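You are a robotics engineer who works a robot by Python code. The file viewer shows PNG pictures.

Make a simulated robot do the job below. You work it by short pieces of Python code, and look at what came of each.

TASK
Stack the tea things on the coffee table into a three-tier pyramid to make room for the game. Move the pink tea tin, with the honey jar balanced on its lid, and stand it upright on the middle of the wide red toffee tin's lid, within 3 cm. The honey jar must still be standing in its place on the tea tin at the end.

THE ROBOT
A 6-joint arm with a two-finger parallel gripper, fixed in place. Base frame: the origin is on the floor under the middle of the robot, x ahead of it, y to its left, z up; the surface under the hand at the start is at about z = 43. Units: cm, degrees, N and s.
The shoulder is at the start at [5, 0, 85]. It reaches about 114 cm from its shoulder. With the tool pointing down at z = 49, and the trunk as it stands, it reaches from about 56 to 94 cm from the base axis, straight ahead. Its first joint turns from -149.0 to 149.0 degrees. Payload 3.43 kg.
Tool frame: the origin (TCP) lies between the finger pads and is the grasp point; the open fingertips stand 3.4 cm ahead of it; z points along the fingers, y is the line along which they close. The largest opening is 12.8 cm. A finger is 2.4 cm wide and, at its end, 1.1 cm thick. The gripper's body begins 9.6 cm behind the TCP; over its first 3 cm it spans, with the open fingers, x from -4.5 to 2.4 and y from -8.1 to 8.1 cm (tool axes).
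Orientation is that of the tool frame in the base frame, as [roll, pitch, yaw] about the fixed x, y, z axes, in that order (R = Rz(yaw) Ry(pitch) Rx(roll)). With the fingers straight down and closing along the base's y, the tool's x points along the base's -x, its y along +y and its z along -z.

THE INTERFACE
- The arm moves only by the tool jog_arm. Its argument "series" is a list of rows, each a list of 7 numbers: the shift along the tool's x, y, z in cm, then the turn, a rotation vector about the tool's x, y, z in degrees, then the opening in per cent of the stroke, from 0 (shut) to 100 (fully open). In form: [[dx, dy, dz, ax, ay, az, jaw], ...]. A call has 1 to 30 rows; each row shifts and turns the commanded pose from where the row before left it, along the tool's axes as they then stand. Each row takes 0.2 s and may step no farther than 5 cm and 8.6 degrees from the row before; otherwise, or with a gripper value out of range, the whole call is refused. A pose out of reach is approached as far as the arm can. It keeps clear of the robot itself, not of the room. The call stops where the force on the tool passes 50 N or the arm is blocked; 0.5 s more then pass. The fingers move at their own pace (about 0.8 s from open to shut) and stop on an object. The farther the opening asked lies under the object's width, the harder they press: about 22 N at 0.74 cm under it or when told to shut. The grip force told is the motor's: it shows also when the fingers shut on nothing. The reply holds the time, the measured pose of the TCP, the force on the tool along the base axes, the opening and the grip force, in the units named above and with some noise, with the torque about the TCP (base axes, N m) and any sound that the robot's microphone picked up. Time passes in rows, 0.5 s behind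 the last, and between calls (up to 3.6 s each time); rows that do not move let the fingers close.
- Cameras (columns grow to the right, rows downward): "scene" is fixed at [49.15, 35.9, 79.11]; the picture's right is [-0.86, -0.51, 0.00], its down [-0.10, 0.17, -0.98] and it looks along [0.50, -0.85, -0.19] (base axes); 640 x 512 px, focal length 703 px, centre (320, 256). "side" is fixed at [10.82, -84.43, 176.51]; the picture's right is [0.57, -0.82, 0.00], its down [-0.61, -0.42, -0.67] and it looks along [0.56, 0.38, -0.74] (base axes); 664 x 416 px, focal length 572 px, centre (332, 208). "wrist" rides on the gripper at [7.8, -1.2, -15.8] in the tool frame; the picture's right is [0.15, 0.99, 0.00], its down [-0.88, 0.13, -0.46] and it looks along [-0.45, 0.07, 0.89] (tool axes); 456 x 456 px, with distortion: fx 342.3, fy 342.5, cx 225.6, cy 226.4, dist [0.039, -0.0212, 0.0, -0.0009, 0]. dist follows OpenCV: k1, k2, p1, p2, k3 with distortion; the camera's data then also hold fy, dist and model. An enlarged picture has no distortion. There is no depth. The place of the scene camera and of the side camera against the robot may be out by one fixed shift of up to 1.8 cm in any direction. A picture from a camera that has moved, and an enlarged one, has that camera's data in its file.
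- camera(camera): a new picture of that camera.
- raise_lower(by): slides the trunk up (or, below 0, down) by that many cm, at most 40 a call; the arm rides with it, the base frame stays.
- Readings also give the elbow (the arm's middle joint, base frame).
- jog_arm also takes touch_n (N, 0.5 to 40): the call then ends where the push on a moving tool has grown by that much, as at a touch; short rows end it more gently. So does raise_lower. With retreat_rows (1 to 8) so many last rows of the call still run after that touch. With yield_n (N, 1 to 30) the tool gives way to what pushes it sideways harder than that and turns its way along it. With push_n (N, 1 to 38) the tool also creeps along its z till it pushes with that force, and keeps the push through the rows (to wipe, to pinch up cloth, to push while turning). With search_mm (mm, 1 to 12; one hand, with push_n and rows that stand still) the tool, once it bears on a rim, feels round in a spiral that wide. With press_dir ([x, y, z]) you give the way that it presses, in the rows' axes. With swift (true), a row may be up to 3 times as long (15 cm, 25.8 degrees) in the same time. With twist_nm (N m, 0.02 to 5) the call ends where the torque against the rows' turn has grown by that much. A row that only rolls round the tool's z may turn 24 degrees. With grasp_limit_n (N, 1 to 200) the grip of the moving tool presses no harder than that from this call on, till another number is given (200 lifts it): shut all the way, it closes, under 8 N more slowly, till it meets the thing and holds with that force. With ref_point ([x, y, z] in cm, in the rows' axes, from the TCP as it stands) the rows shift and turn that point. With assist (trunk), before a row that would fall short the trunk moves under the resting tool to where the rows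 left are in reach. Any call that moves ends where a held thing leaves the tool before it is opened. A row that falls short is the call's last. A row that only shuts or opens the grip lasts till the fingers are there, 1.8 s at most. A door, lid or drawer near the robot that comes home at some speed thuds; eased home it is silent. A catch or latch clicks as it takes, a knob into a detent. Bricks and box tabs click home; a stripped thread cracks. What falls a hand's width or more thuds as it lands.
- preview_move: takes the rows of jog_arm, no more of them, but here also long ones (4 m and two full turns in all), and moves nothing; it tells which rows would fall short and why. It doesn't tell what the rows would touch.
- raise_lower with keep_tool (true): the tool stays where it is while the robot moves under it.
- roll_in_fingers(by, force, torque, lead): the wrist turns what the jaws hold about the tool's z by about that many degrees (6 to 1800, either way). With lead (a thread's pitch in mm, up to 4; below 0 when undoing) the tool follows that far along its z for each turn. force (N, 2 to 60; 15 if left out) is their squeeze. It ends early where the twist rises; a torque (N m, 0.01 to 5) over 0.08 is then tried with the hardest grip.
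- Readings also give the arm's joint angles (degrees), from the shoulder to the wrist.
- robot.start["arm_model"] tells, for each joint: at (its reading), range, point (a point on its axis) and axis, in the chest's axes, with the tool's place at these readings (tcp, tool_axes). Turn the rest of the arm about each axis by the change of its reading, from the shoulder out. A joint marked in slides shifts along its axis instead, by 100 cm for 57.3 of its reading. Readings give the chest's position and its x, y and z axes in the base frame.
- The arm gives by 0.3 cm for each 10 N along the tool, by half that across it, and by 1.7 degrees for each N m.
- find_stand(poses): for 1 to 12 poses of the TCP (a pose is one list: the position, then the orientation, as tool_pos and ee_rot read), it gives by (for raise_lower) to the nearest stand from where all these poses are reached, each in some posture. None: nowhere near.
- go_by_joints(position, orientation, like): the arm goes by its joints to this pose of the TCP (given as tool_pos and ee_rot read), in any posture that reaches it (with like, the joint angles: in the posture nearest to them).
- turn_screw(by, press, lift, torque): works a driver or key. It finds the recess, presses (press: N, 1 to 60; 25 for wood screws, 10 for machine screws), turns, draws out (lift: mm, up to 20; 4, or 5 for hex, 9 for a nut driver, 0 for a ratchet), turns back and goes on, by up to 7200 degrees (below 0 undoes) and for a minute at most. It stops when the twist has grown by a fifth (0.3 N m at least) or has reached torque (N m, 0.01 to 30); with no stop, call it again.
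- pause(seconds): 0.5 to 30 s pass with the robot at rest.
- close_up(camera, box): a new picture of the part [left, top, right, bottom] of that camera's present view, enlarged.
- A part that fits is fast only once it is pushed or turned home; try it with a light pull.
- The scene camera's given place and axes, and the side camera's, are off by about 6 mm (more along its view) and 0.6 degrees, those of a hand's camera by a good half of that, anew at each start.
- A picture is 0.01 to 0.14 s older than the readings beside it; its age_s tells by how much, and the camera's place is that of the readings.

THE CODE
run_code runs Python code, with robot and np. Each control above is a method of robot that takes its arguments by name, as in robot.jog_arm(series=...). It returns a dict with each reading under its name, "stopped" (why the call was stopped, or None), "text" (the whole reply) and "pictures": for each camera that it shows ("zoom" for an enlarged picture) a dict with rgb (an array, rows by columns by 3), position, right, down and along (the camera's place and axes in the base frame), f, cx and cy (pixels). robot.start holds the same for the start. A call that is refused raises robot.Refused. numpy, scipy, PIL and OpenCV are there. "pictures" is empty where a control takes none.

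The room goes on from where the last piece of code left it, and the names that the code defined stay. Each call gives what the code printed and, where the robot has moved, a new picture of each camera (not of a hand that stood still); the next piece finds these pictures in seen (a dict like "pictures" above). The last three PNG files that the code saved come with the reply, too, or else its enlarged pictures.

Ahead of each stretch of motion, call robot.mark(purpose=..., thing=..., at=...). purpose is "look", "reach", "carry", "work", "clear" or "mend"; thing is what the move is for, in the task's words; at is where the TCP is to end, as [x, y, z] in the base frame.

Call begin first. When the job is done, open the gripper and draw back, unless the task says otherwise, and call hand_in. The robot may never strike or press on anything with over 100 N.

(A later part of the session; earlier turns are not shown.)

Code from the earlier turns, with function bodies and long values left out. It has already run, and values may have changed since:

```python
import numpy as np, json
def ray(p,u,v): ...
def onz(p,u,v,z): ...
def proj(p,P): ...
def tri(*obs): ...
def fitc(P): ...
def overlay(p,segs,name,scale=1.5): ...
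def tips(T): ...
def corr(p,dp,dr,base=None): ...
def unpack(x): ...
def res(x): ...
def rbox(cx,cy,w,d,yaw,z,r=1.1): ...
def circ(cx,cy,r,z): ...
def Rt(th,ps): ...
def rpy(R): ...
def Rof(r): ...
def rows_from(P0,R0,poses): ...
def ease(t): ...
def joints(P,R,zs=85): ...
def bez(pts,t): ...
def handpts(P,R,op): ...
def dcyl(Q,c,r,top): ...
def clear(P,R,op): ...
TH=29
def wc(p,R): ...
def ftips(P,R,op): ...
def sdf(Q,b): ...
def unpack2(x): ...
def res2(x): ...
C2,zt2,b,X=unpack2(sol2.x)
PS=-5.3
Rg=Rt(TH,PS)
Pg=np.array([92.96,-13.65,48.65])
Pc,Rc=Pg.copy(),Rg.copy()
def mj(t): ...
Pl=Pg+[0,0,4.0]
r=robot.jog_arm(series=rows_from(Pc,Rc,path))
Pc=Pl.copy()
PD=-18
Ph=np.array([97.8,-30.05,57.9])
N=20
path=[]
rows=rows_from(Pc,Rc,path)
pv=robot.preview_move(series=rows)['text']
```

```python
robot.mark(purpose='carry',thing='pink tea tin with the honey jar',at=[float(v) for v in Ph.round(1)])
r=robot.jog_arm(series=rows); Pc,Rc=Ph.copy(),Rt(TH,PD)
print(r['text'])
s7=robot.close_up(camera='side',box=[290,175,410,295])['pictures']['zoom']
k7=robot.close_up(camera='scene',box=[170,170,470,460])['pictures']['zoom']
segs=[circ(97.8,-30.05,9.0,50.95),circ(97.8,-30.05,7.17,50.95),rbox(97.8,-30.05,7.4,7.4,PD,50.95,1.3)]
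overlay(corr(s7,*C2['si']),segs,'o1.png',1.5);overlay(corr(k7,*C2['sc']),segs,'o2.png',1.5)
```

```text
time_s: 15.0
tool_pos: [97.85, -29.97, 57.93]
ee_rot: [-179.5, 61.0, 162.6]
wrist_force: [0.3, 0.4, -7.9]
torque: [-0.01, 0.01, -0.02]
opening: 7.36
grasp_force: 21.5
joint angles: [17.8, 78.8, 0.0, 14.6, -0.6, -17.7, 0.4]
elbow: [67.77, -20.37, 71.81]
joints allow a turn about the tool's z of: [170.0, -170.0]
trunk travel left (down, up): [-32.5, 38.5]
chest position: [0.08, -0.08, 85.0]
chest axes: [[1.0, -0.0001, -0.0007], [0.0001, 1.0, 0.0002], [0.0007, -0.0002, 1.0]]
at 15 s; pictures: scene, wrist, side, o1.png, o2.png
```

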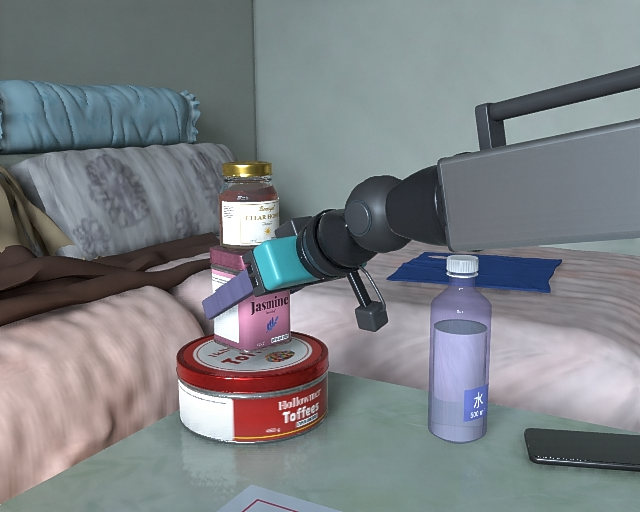

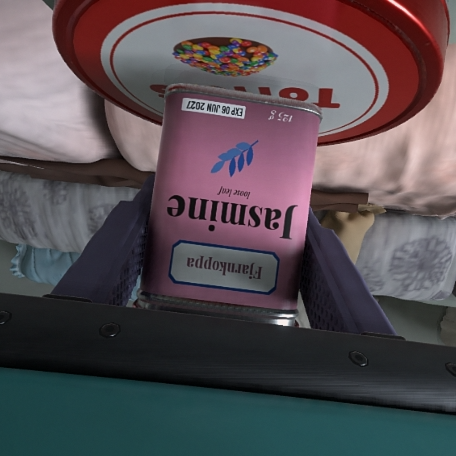

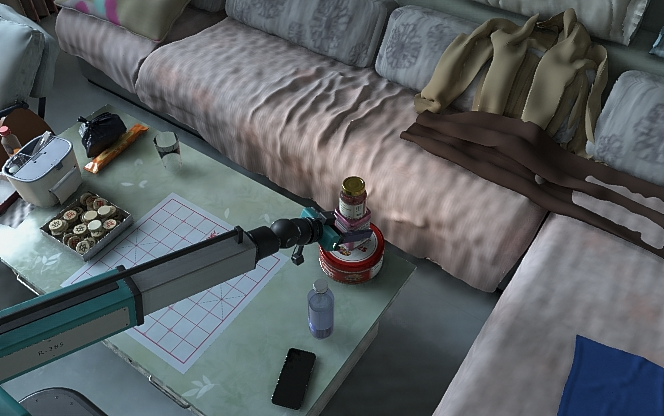

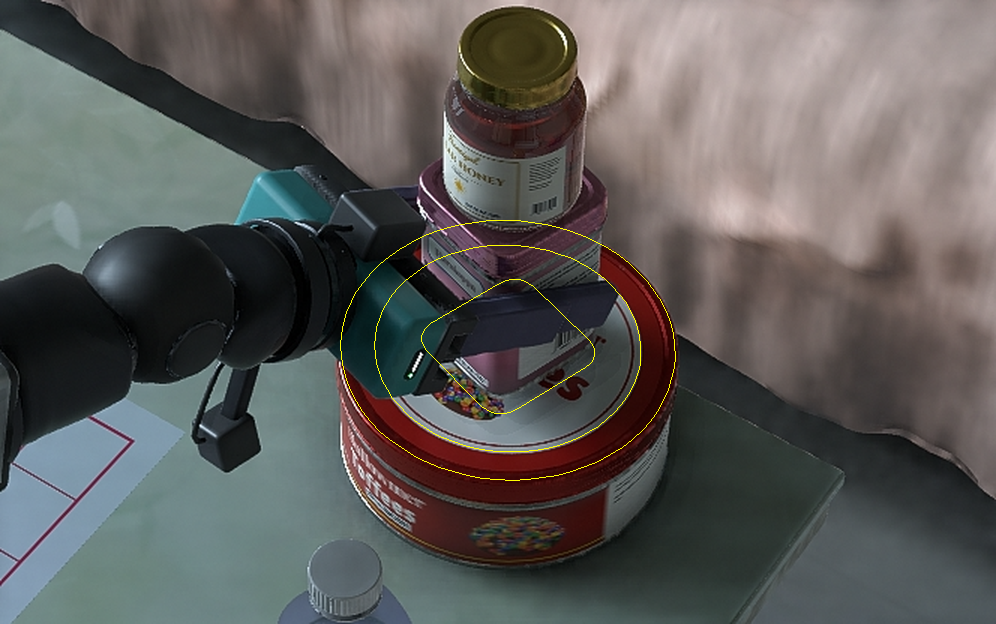

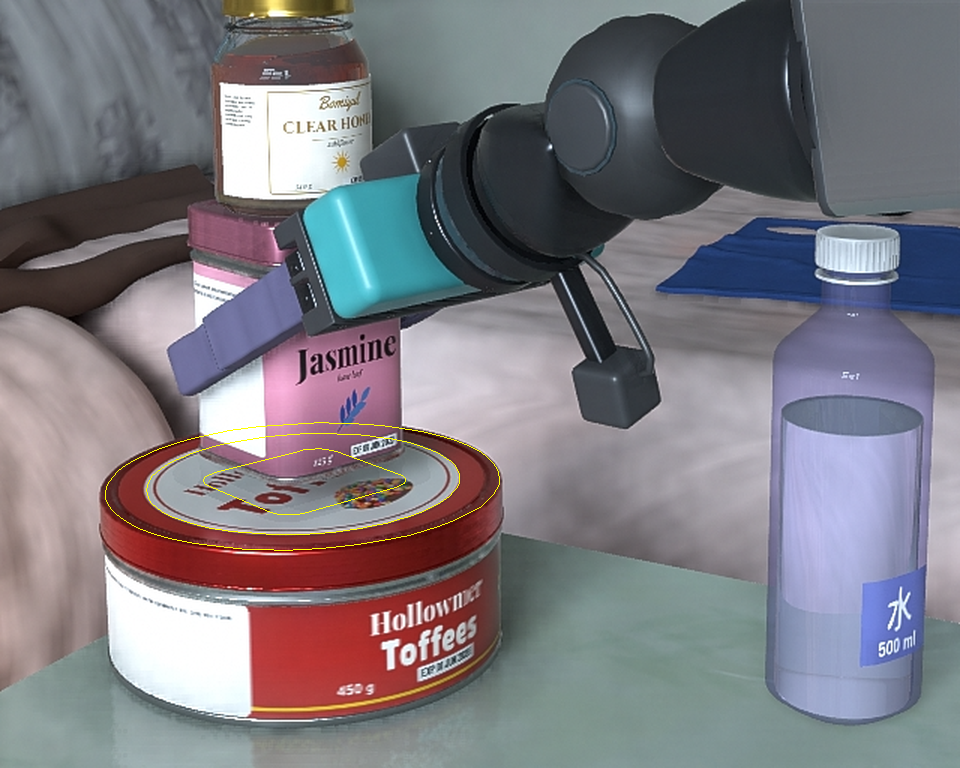

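```python
dz=[0.15,0.25,0.25,0.2,0.15]+[0.1]*11
rows=[[*(Rc.T@np.array([0,0,-d])),0,0,0,40] for d in dz]
rows=[[float(v) for v in x] for x in rows]
robot.mark(purpose='carry',thing='pink tea tin with the honey jar',at=[97.8,-30.05,56.6])
r=robot.jog_arm(series=rows,touch_n=4)
print(r['text'])
k8=robot.close_up(camera='scene',box=[160,160,400,460])['pictures']['zoom']
```

```text
time_s: 17.8
tool_pos: [97.78, -30.03, 56.65]
ee_rot: [-179.6, 61.1, 162.3]
wrist_force: [1.1, -0.6, -5.7]
torque: [0.04, -0.09, -0.01]
opening: 7.36
grasp_force: 21.6
joint angles: [17.9, 77.8, 0.0, 14.7, -0.6, -16.6, 0.4]
elbow: [67.75, -20.33, 70.41]
joints allow a turn about the tool's z of: [170.0, -170.0]
trunk travel left (down, up): [-32.5, 38.5]
chest position: [0.06, -0.08, 85.0]
chest axes: [[1.0, 0.0, -0.0005], [0.0, 1.0, 0.0002], [0.0005, -0.0002, 1.0]]
stopped in row 11: the force on the tool changed by as much as was asked; the commanded pose now lies on the row's line, as far along as the tool got
at 18 s; pictures: scene, wrist, side, 046_zoom.png
```

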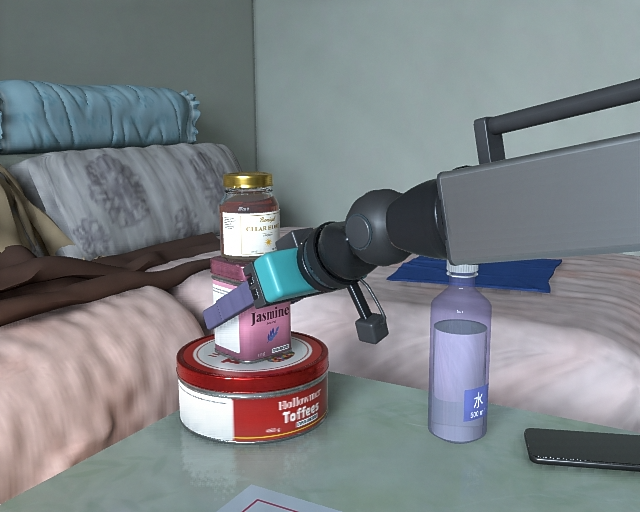

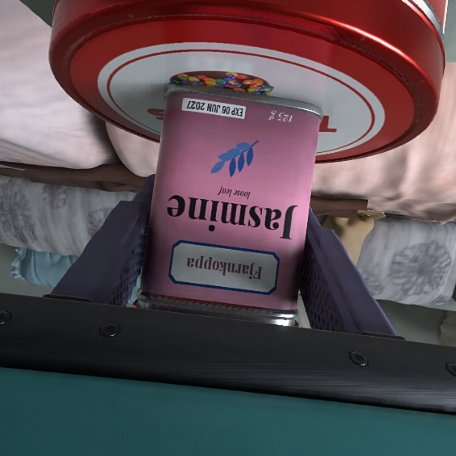

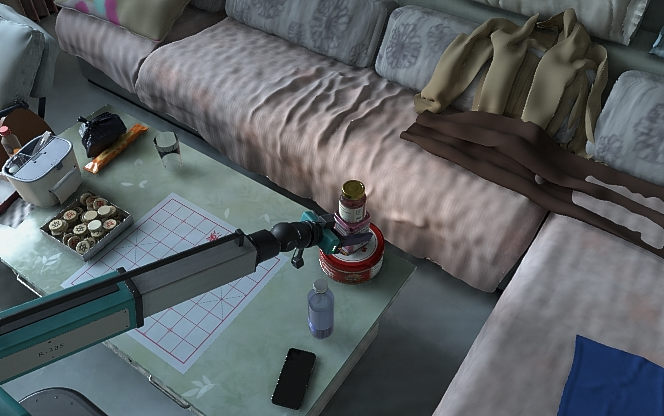

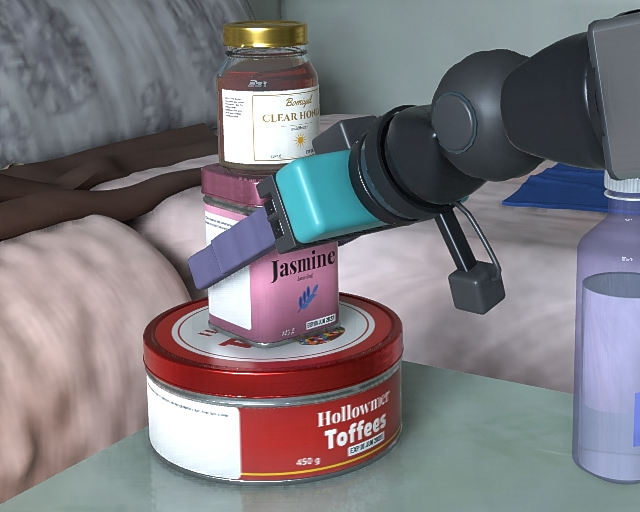

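```python
rows=[[float(v) for v in (*(Rc.T@np.array([0,0,-d])),0,0,0,40)] for d in (0.08,0.07)]
robot.mark(purpose='carry',thing='pink tea tin with the honey jar',at=[97.8,-30.05,56.55])
r=robot.jog_arm(series=rows)
print(r['text'])
```

```text
time_s: 18.3
tool_pos: [97.76, -30.08, 56.64]
ee_rot: [-180.0, 61.1, 162.1]
wrist_force: [-0.8, 0.2, -3.5]
torque: [0.07, -0.05, 0.04]
opening: 7.36
grasp_force: 22.0
joint angles: [17.9, 77.8, 0.0, 14.7, 0.0, -16.7, -0.1]
elbow: [67.98, -20.36, 70.85]
joints allow a turn about the tool's z of: [170.0, -170.0]
trunk travel left (down, up): [-32.5, 38.5]
chest position: [0.05, -0.08, 85.0]
chest axes: [[1.0, 0.0, -0.0003], [0.0, 1.0, 0.0001], [0.0003, -0.0001, 1.0]]
at 18 s; pictures: scene, wrist, side
```

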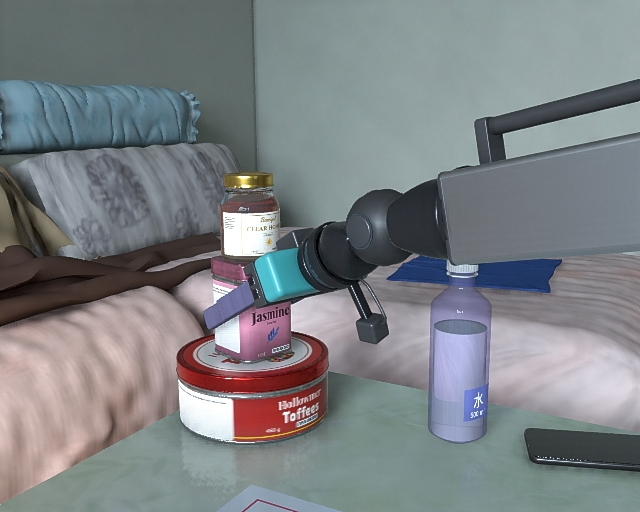

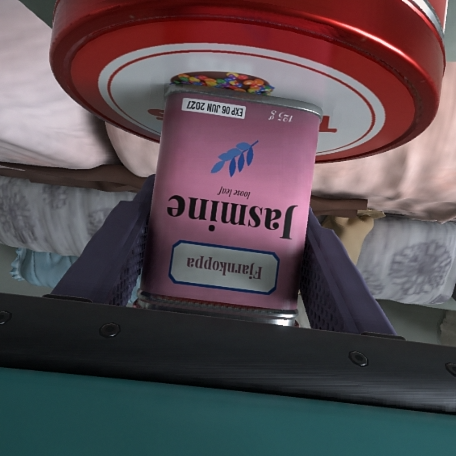

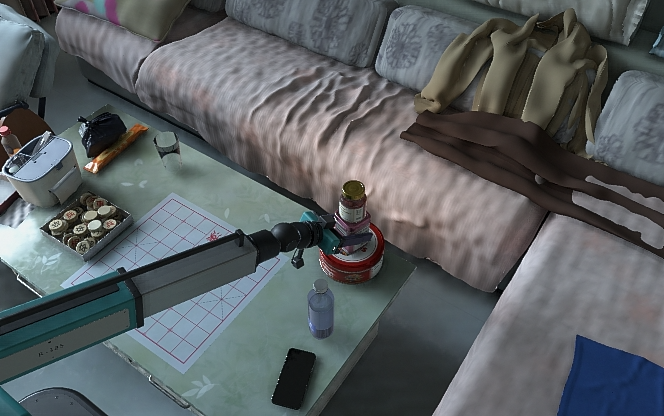

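```python
Pc=np.array([97.8,-30.05,56.55]);N=10;D=15
path=[(Pc-D*ease(i/N)*Rc[:,2],Rc,min(100,84+4*i)) for i in range(1,N+1)]
cl=[clear(P,R,j*.128) for P,R,j in path]; print([(c['bottle'],c['red']) for c in cl])
assert min(c['bottle'] for c in cl)>2.5
rows=[[0,0,0,0,0,0,j] for j in (55,60,80)]+rows_from(Pc,Rc,path)
robot.mark(purpose='clear',thing='pink tea tin',at=[float(v) for v in path[-1][0].round(1)])
r=robot.jog_arm(series=rows); print(r['text'])
s9=robot.close_up(camera='side',box=[290,170,410,295])['pictures']['zoom']
k9=robot.close_up(camera='scene',box=[150,160,380,460])['pictures']['zoom']
segs=[circ(97.8,-30.05,9.0,50.95),rbox(97.8,-30.05,7.4,7.4,PD,50.95,1.3),rbox(97.8,-30.05,7.6,7.6,PD,50.95+11.35,1.3),circ(97.8,-30.05,2.9,50.95+21.43)]
overlay(corr(s9,*C2['si']),segs,'o1.png',1.5);overlay(corr(k9,*C2['sc']),segs,'o2.png',1.5)
```

```text
[(4.1, 3.1), (3.4, 3.6), (2.6, 4.4), (2.4, 5.4), (2.4, 6.5), (2.6, 7.6), (2.4, 8.7), (2.8, 9.8), (3.0, 10.6), (3.0, 10.8)]
Traceback (most recent call last):
  File "code21", line 5, in <module>
    assert min(c['bottle'] for c in cl)>2.5
           ^^^^^^^^^^^^^^^^^^^^^^^^^^^^^^^^
AssertionError
at 18 s; pictures: none, as the robot has not moved
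```

```python
Pe=Pc-15*Rc[:,2]+3*Rc[:,1]+np.array([0,0,2.5])
path=[(bez([Pc,Pc-9*Rc[:,2]+[0,0,0.8],Pe],ease(i/N)),Rc,min(100,84+4*i)) for i in range(1,N+1)]
cl=[clear(P,R,j*.128) for P,R,j in path]; print([(c['bottle'],c['red']) for c in cl])
bt=(97.8,-30.05,7.6,PD,1.3)
dt=[round(float(sdf(handpts(P,R,j*.128),bt).min()),1) for P,R,j in path]; print(dt)
assert min(c['bottle'] for c in cl)>2.5 and min(dt)>1.2
rows=[[0,0,0,0,0,0,j] for j in (55,60,80)]+rows_from(Pc,Rc,path)
robot.mark(purpose='clear',thing='pink tea tin',at=[float(v) for v in Pe.round(1)])
r=robot.jog_arm(series=rows); print(r['text'])
s9=robot.close_up(camera='side',box=[290,170,410,295])['pictures']['zoom']
k9=robot.close_up(camera='scene',box=[150,160,380,460])['pictures']['zoom']
segs=[circ(97.8,-30.05,9.0,50.95),rbox(97.8,-30.05,7.4,7.4,PD,50.95,1.3),rbox(97.8,-30.05,7.6,7.6,PD,50.95+11.35,1.3),circ(97.8,-30.05,2.9,50.95+21.43)]
overlay(corr(s9,*C2['si']),segs,'o1.png',1.5);overlay(corr(k9,*C2['sc']),segs,'o2.png',1.5)
```

```text
[(4.0, 3.1), (3.3, 3.9), (2.7, 5.1), (3.2, 6.4), (3.5, 7.9), (4.1, 9.3), (5.0, 10.7), (6.0, 11.8), (6.5, 12.6), (6.7, 12.9)]
[2.9, 3.2, 3.3, 3.3, 3.1, 3.5, 4.3, 5.2, 5.8, 6.0]
time_s: 23.4
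tool_pos: [86.18, -23.12, 66.18]
ee_rot: [-179.8, 61.3, 162.2]
wrist_force: [0.8, 0.4, 0.0]
torque: [0.01, -0.01, 0.01]
opening: 12.81
grasp_force: 0.1
joint angles: [15.1, 83.7, 0.0, 6.4, -6.4, -22.6, 7.2]
elbow: [56.21, -13.67, 79.26]
joints allow a turn about the tool's z of: [160.0, -180.0]
trunk travel left (down, up): [-32.5, 38.5]
chest position: [0.03, -0.07, 85.0]
chest axes: [[1.0, 0.0, 0.0], [0.0, 1.0, 0.0], [0.0, 0.0, 1.0]]
at 23 s; pictures: scene, wrist, side, o1.png, o2.png
```

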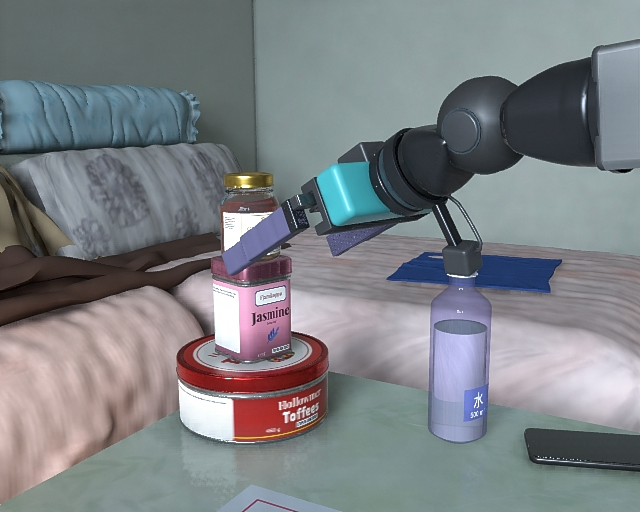

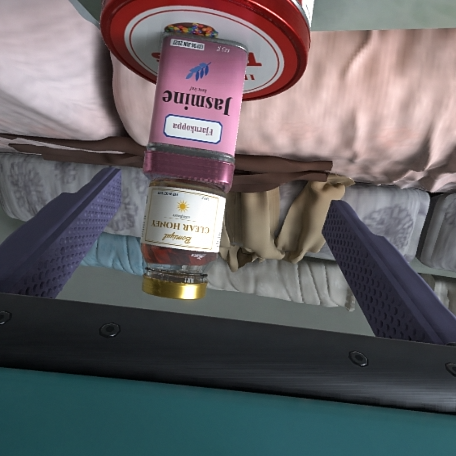

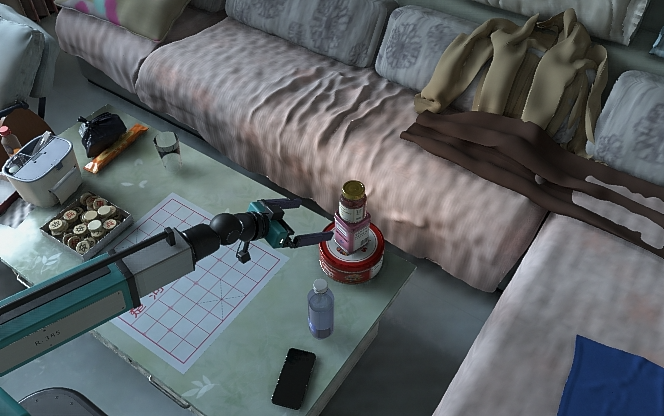

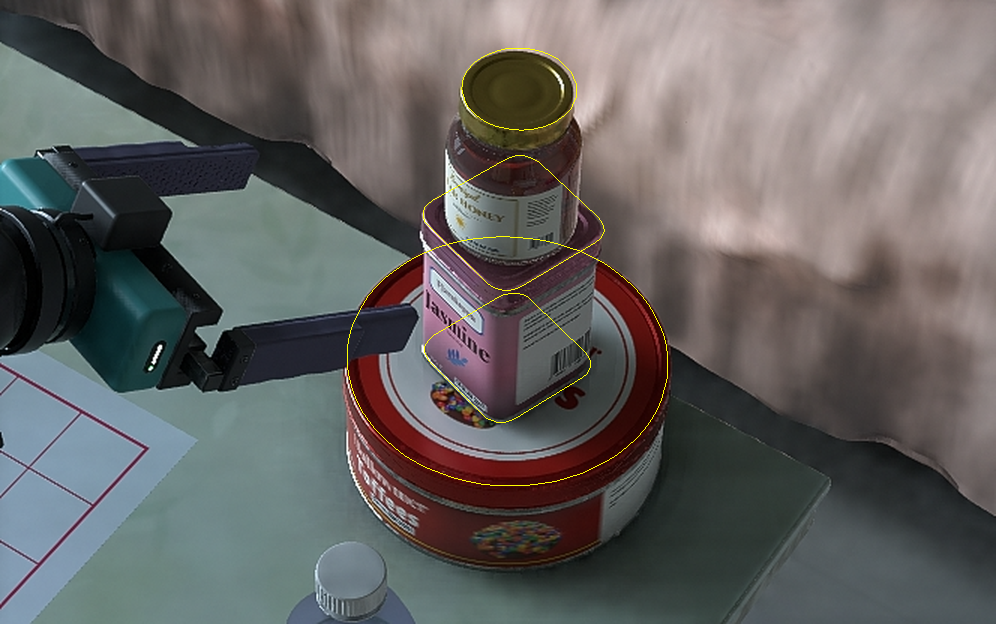

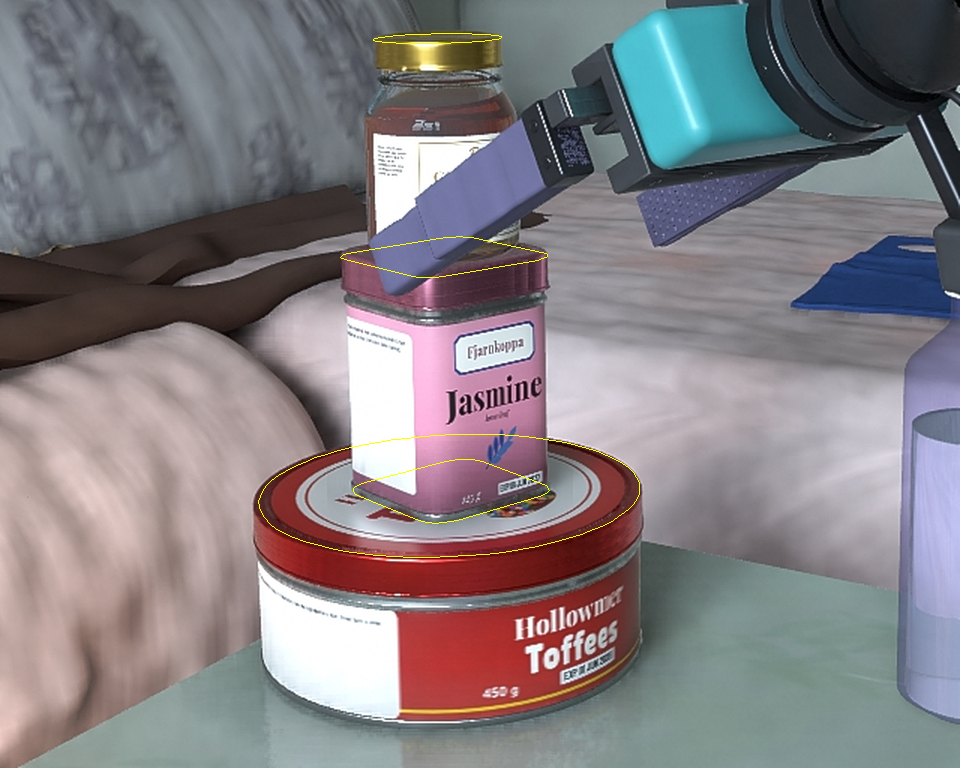

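Request:
hand_in()

```text
Handed in.
```

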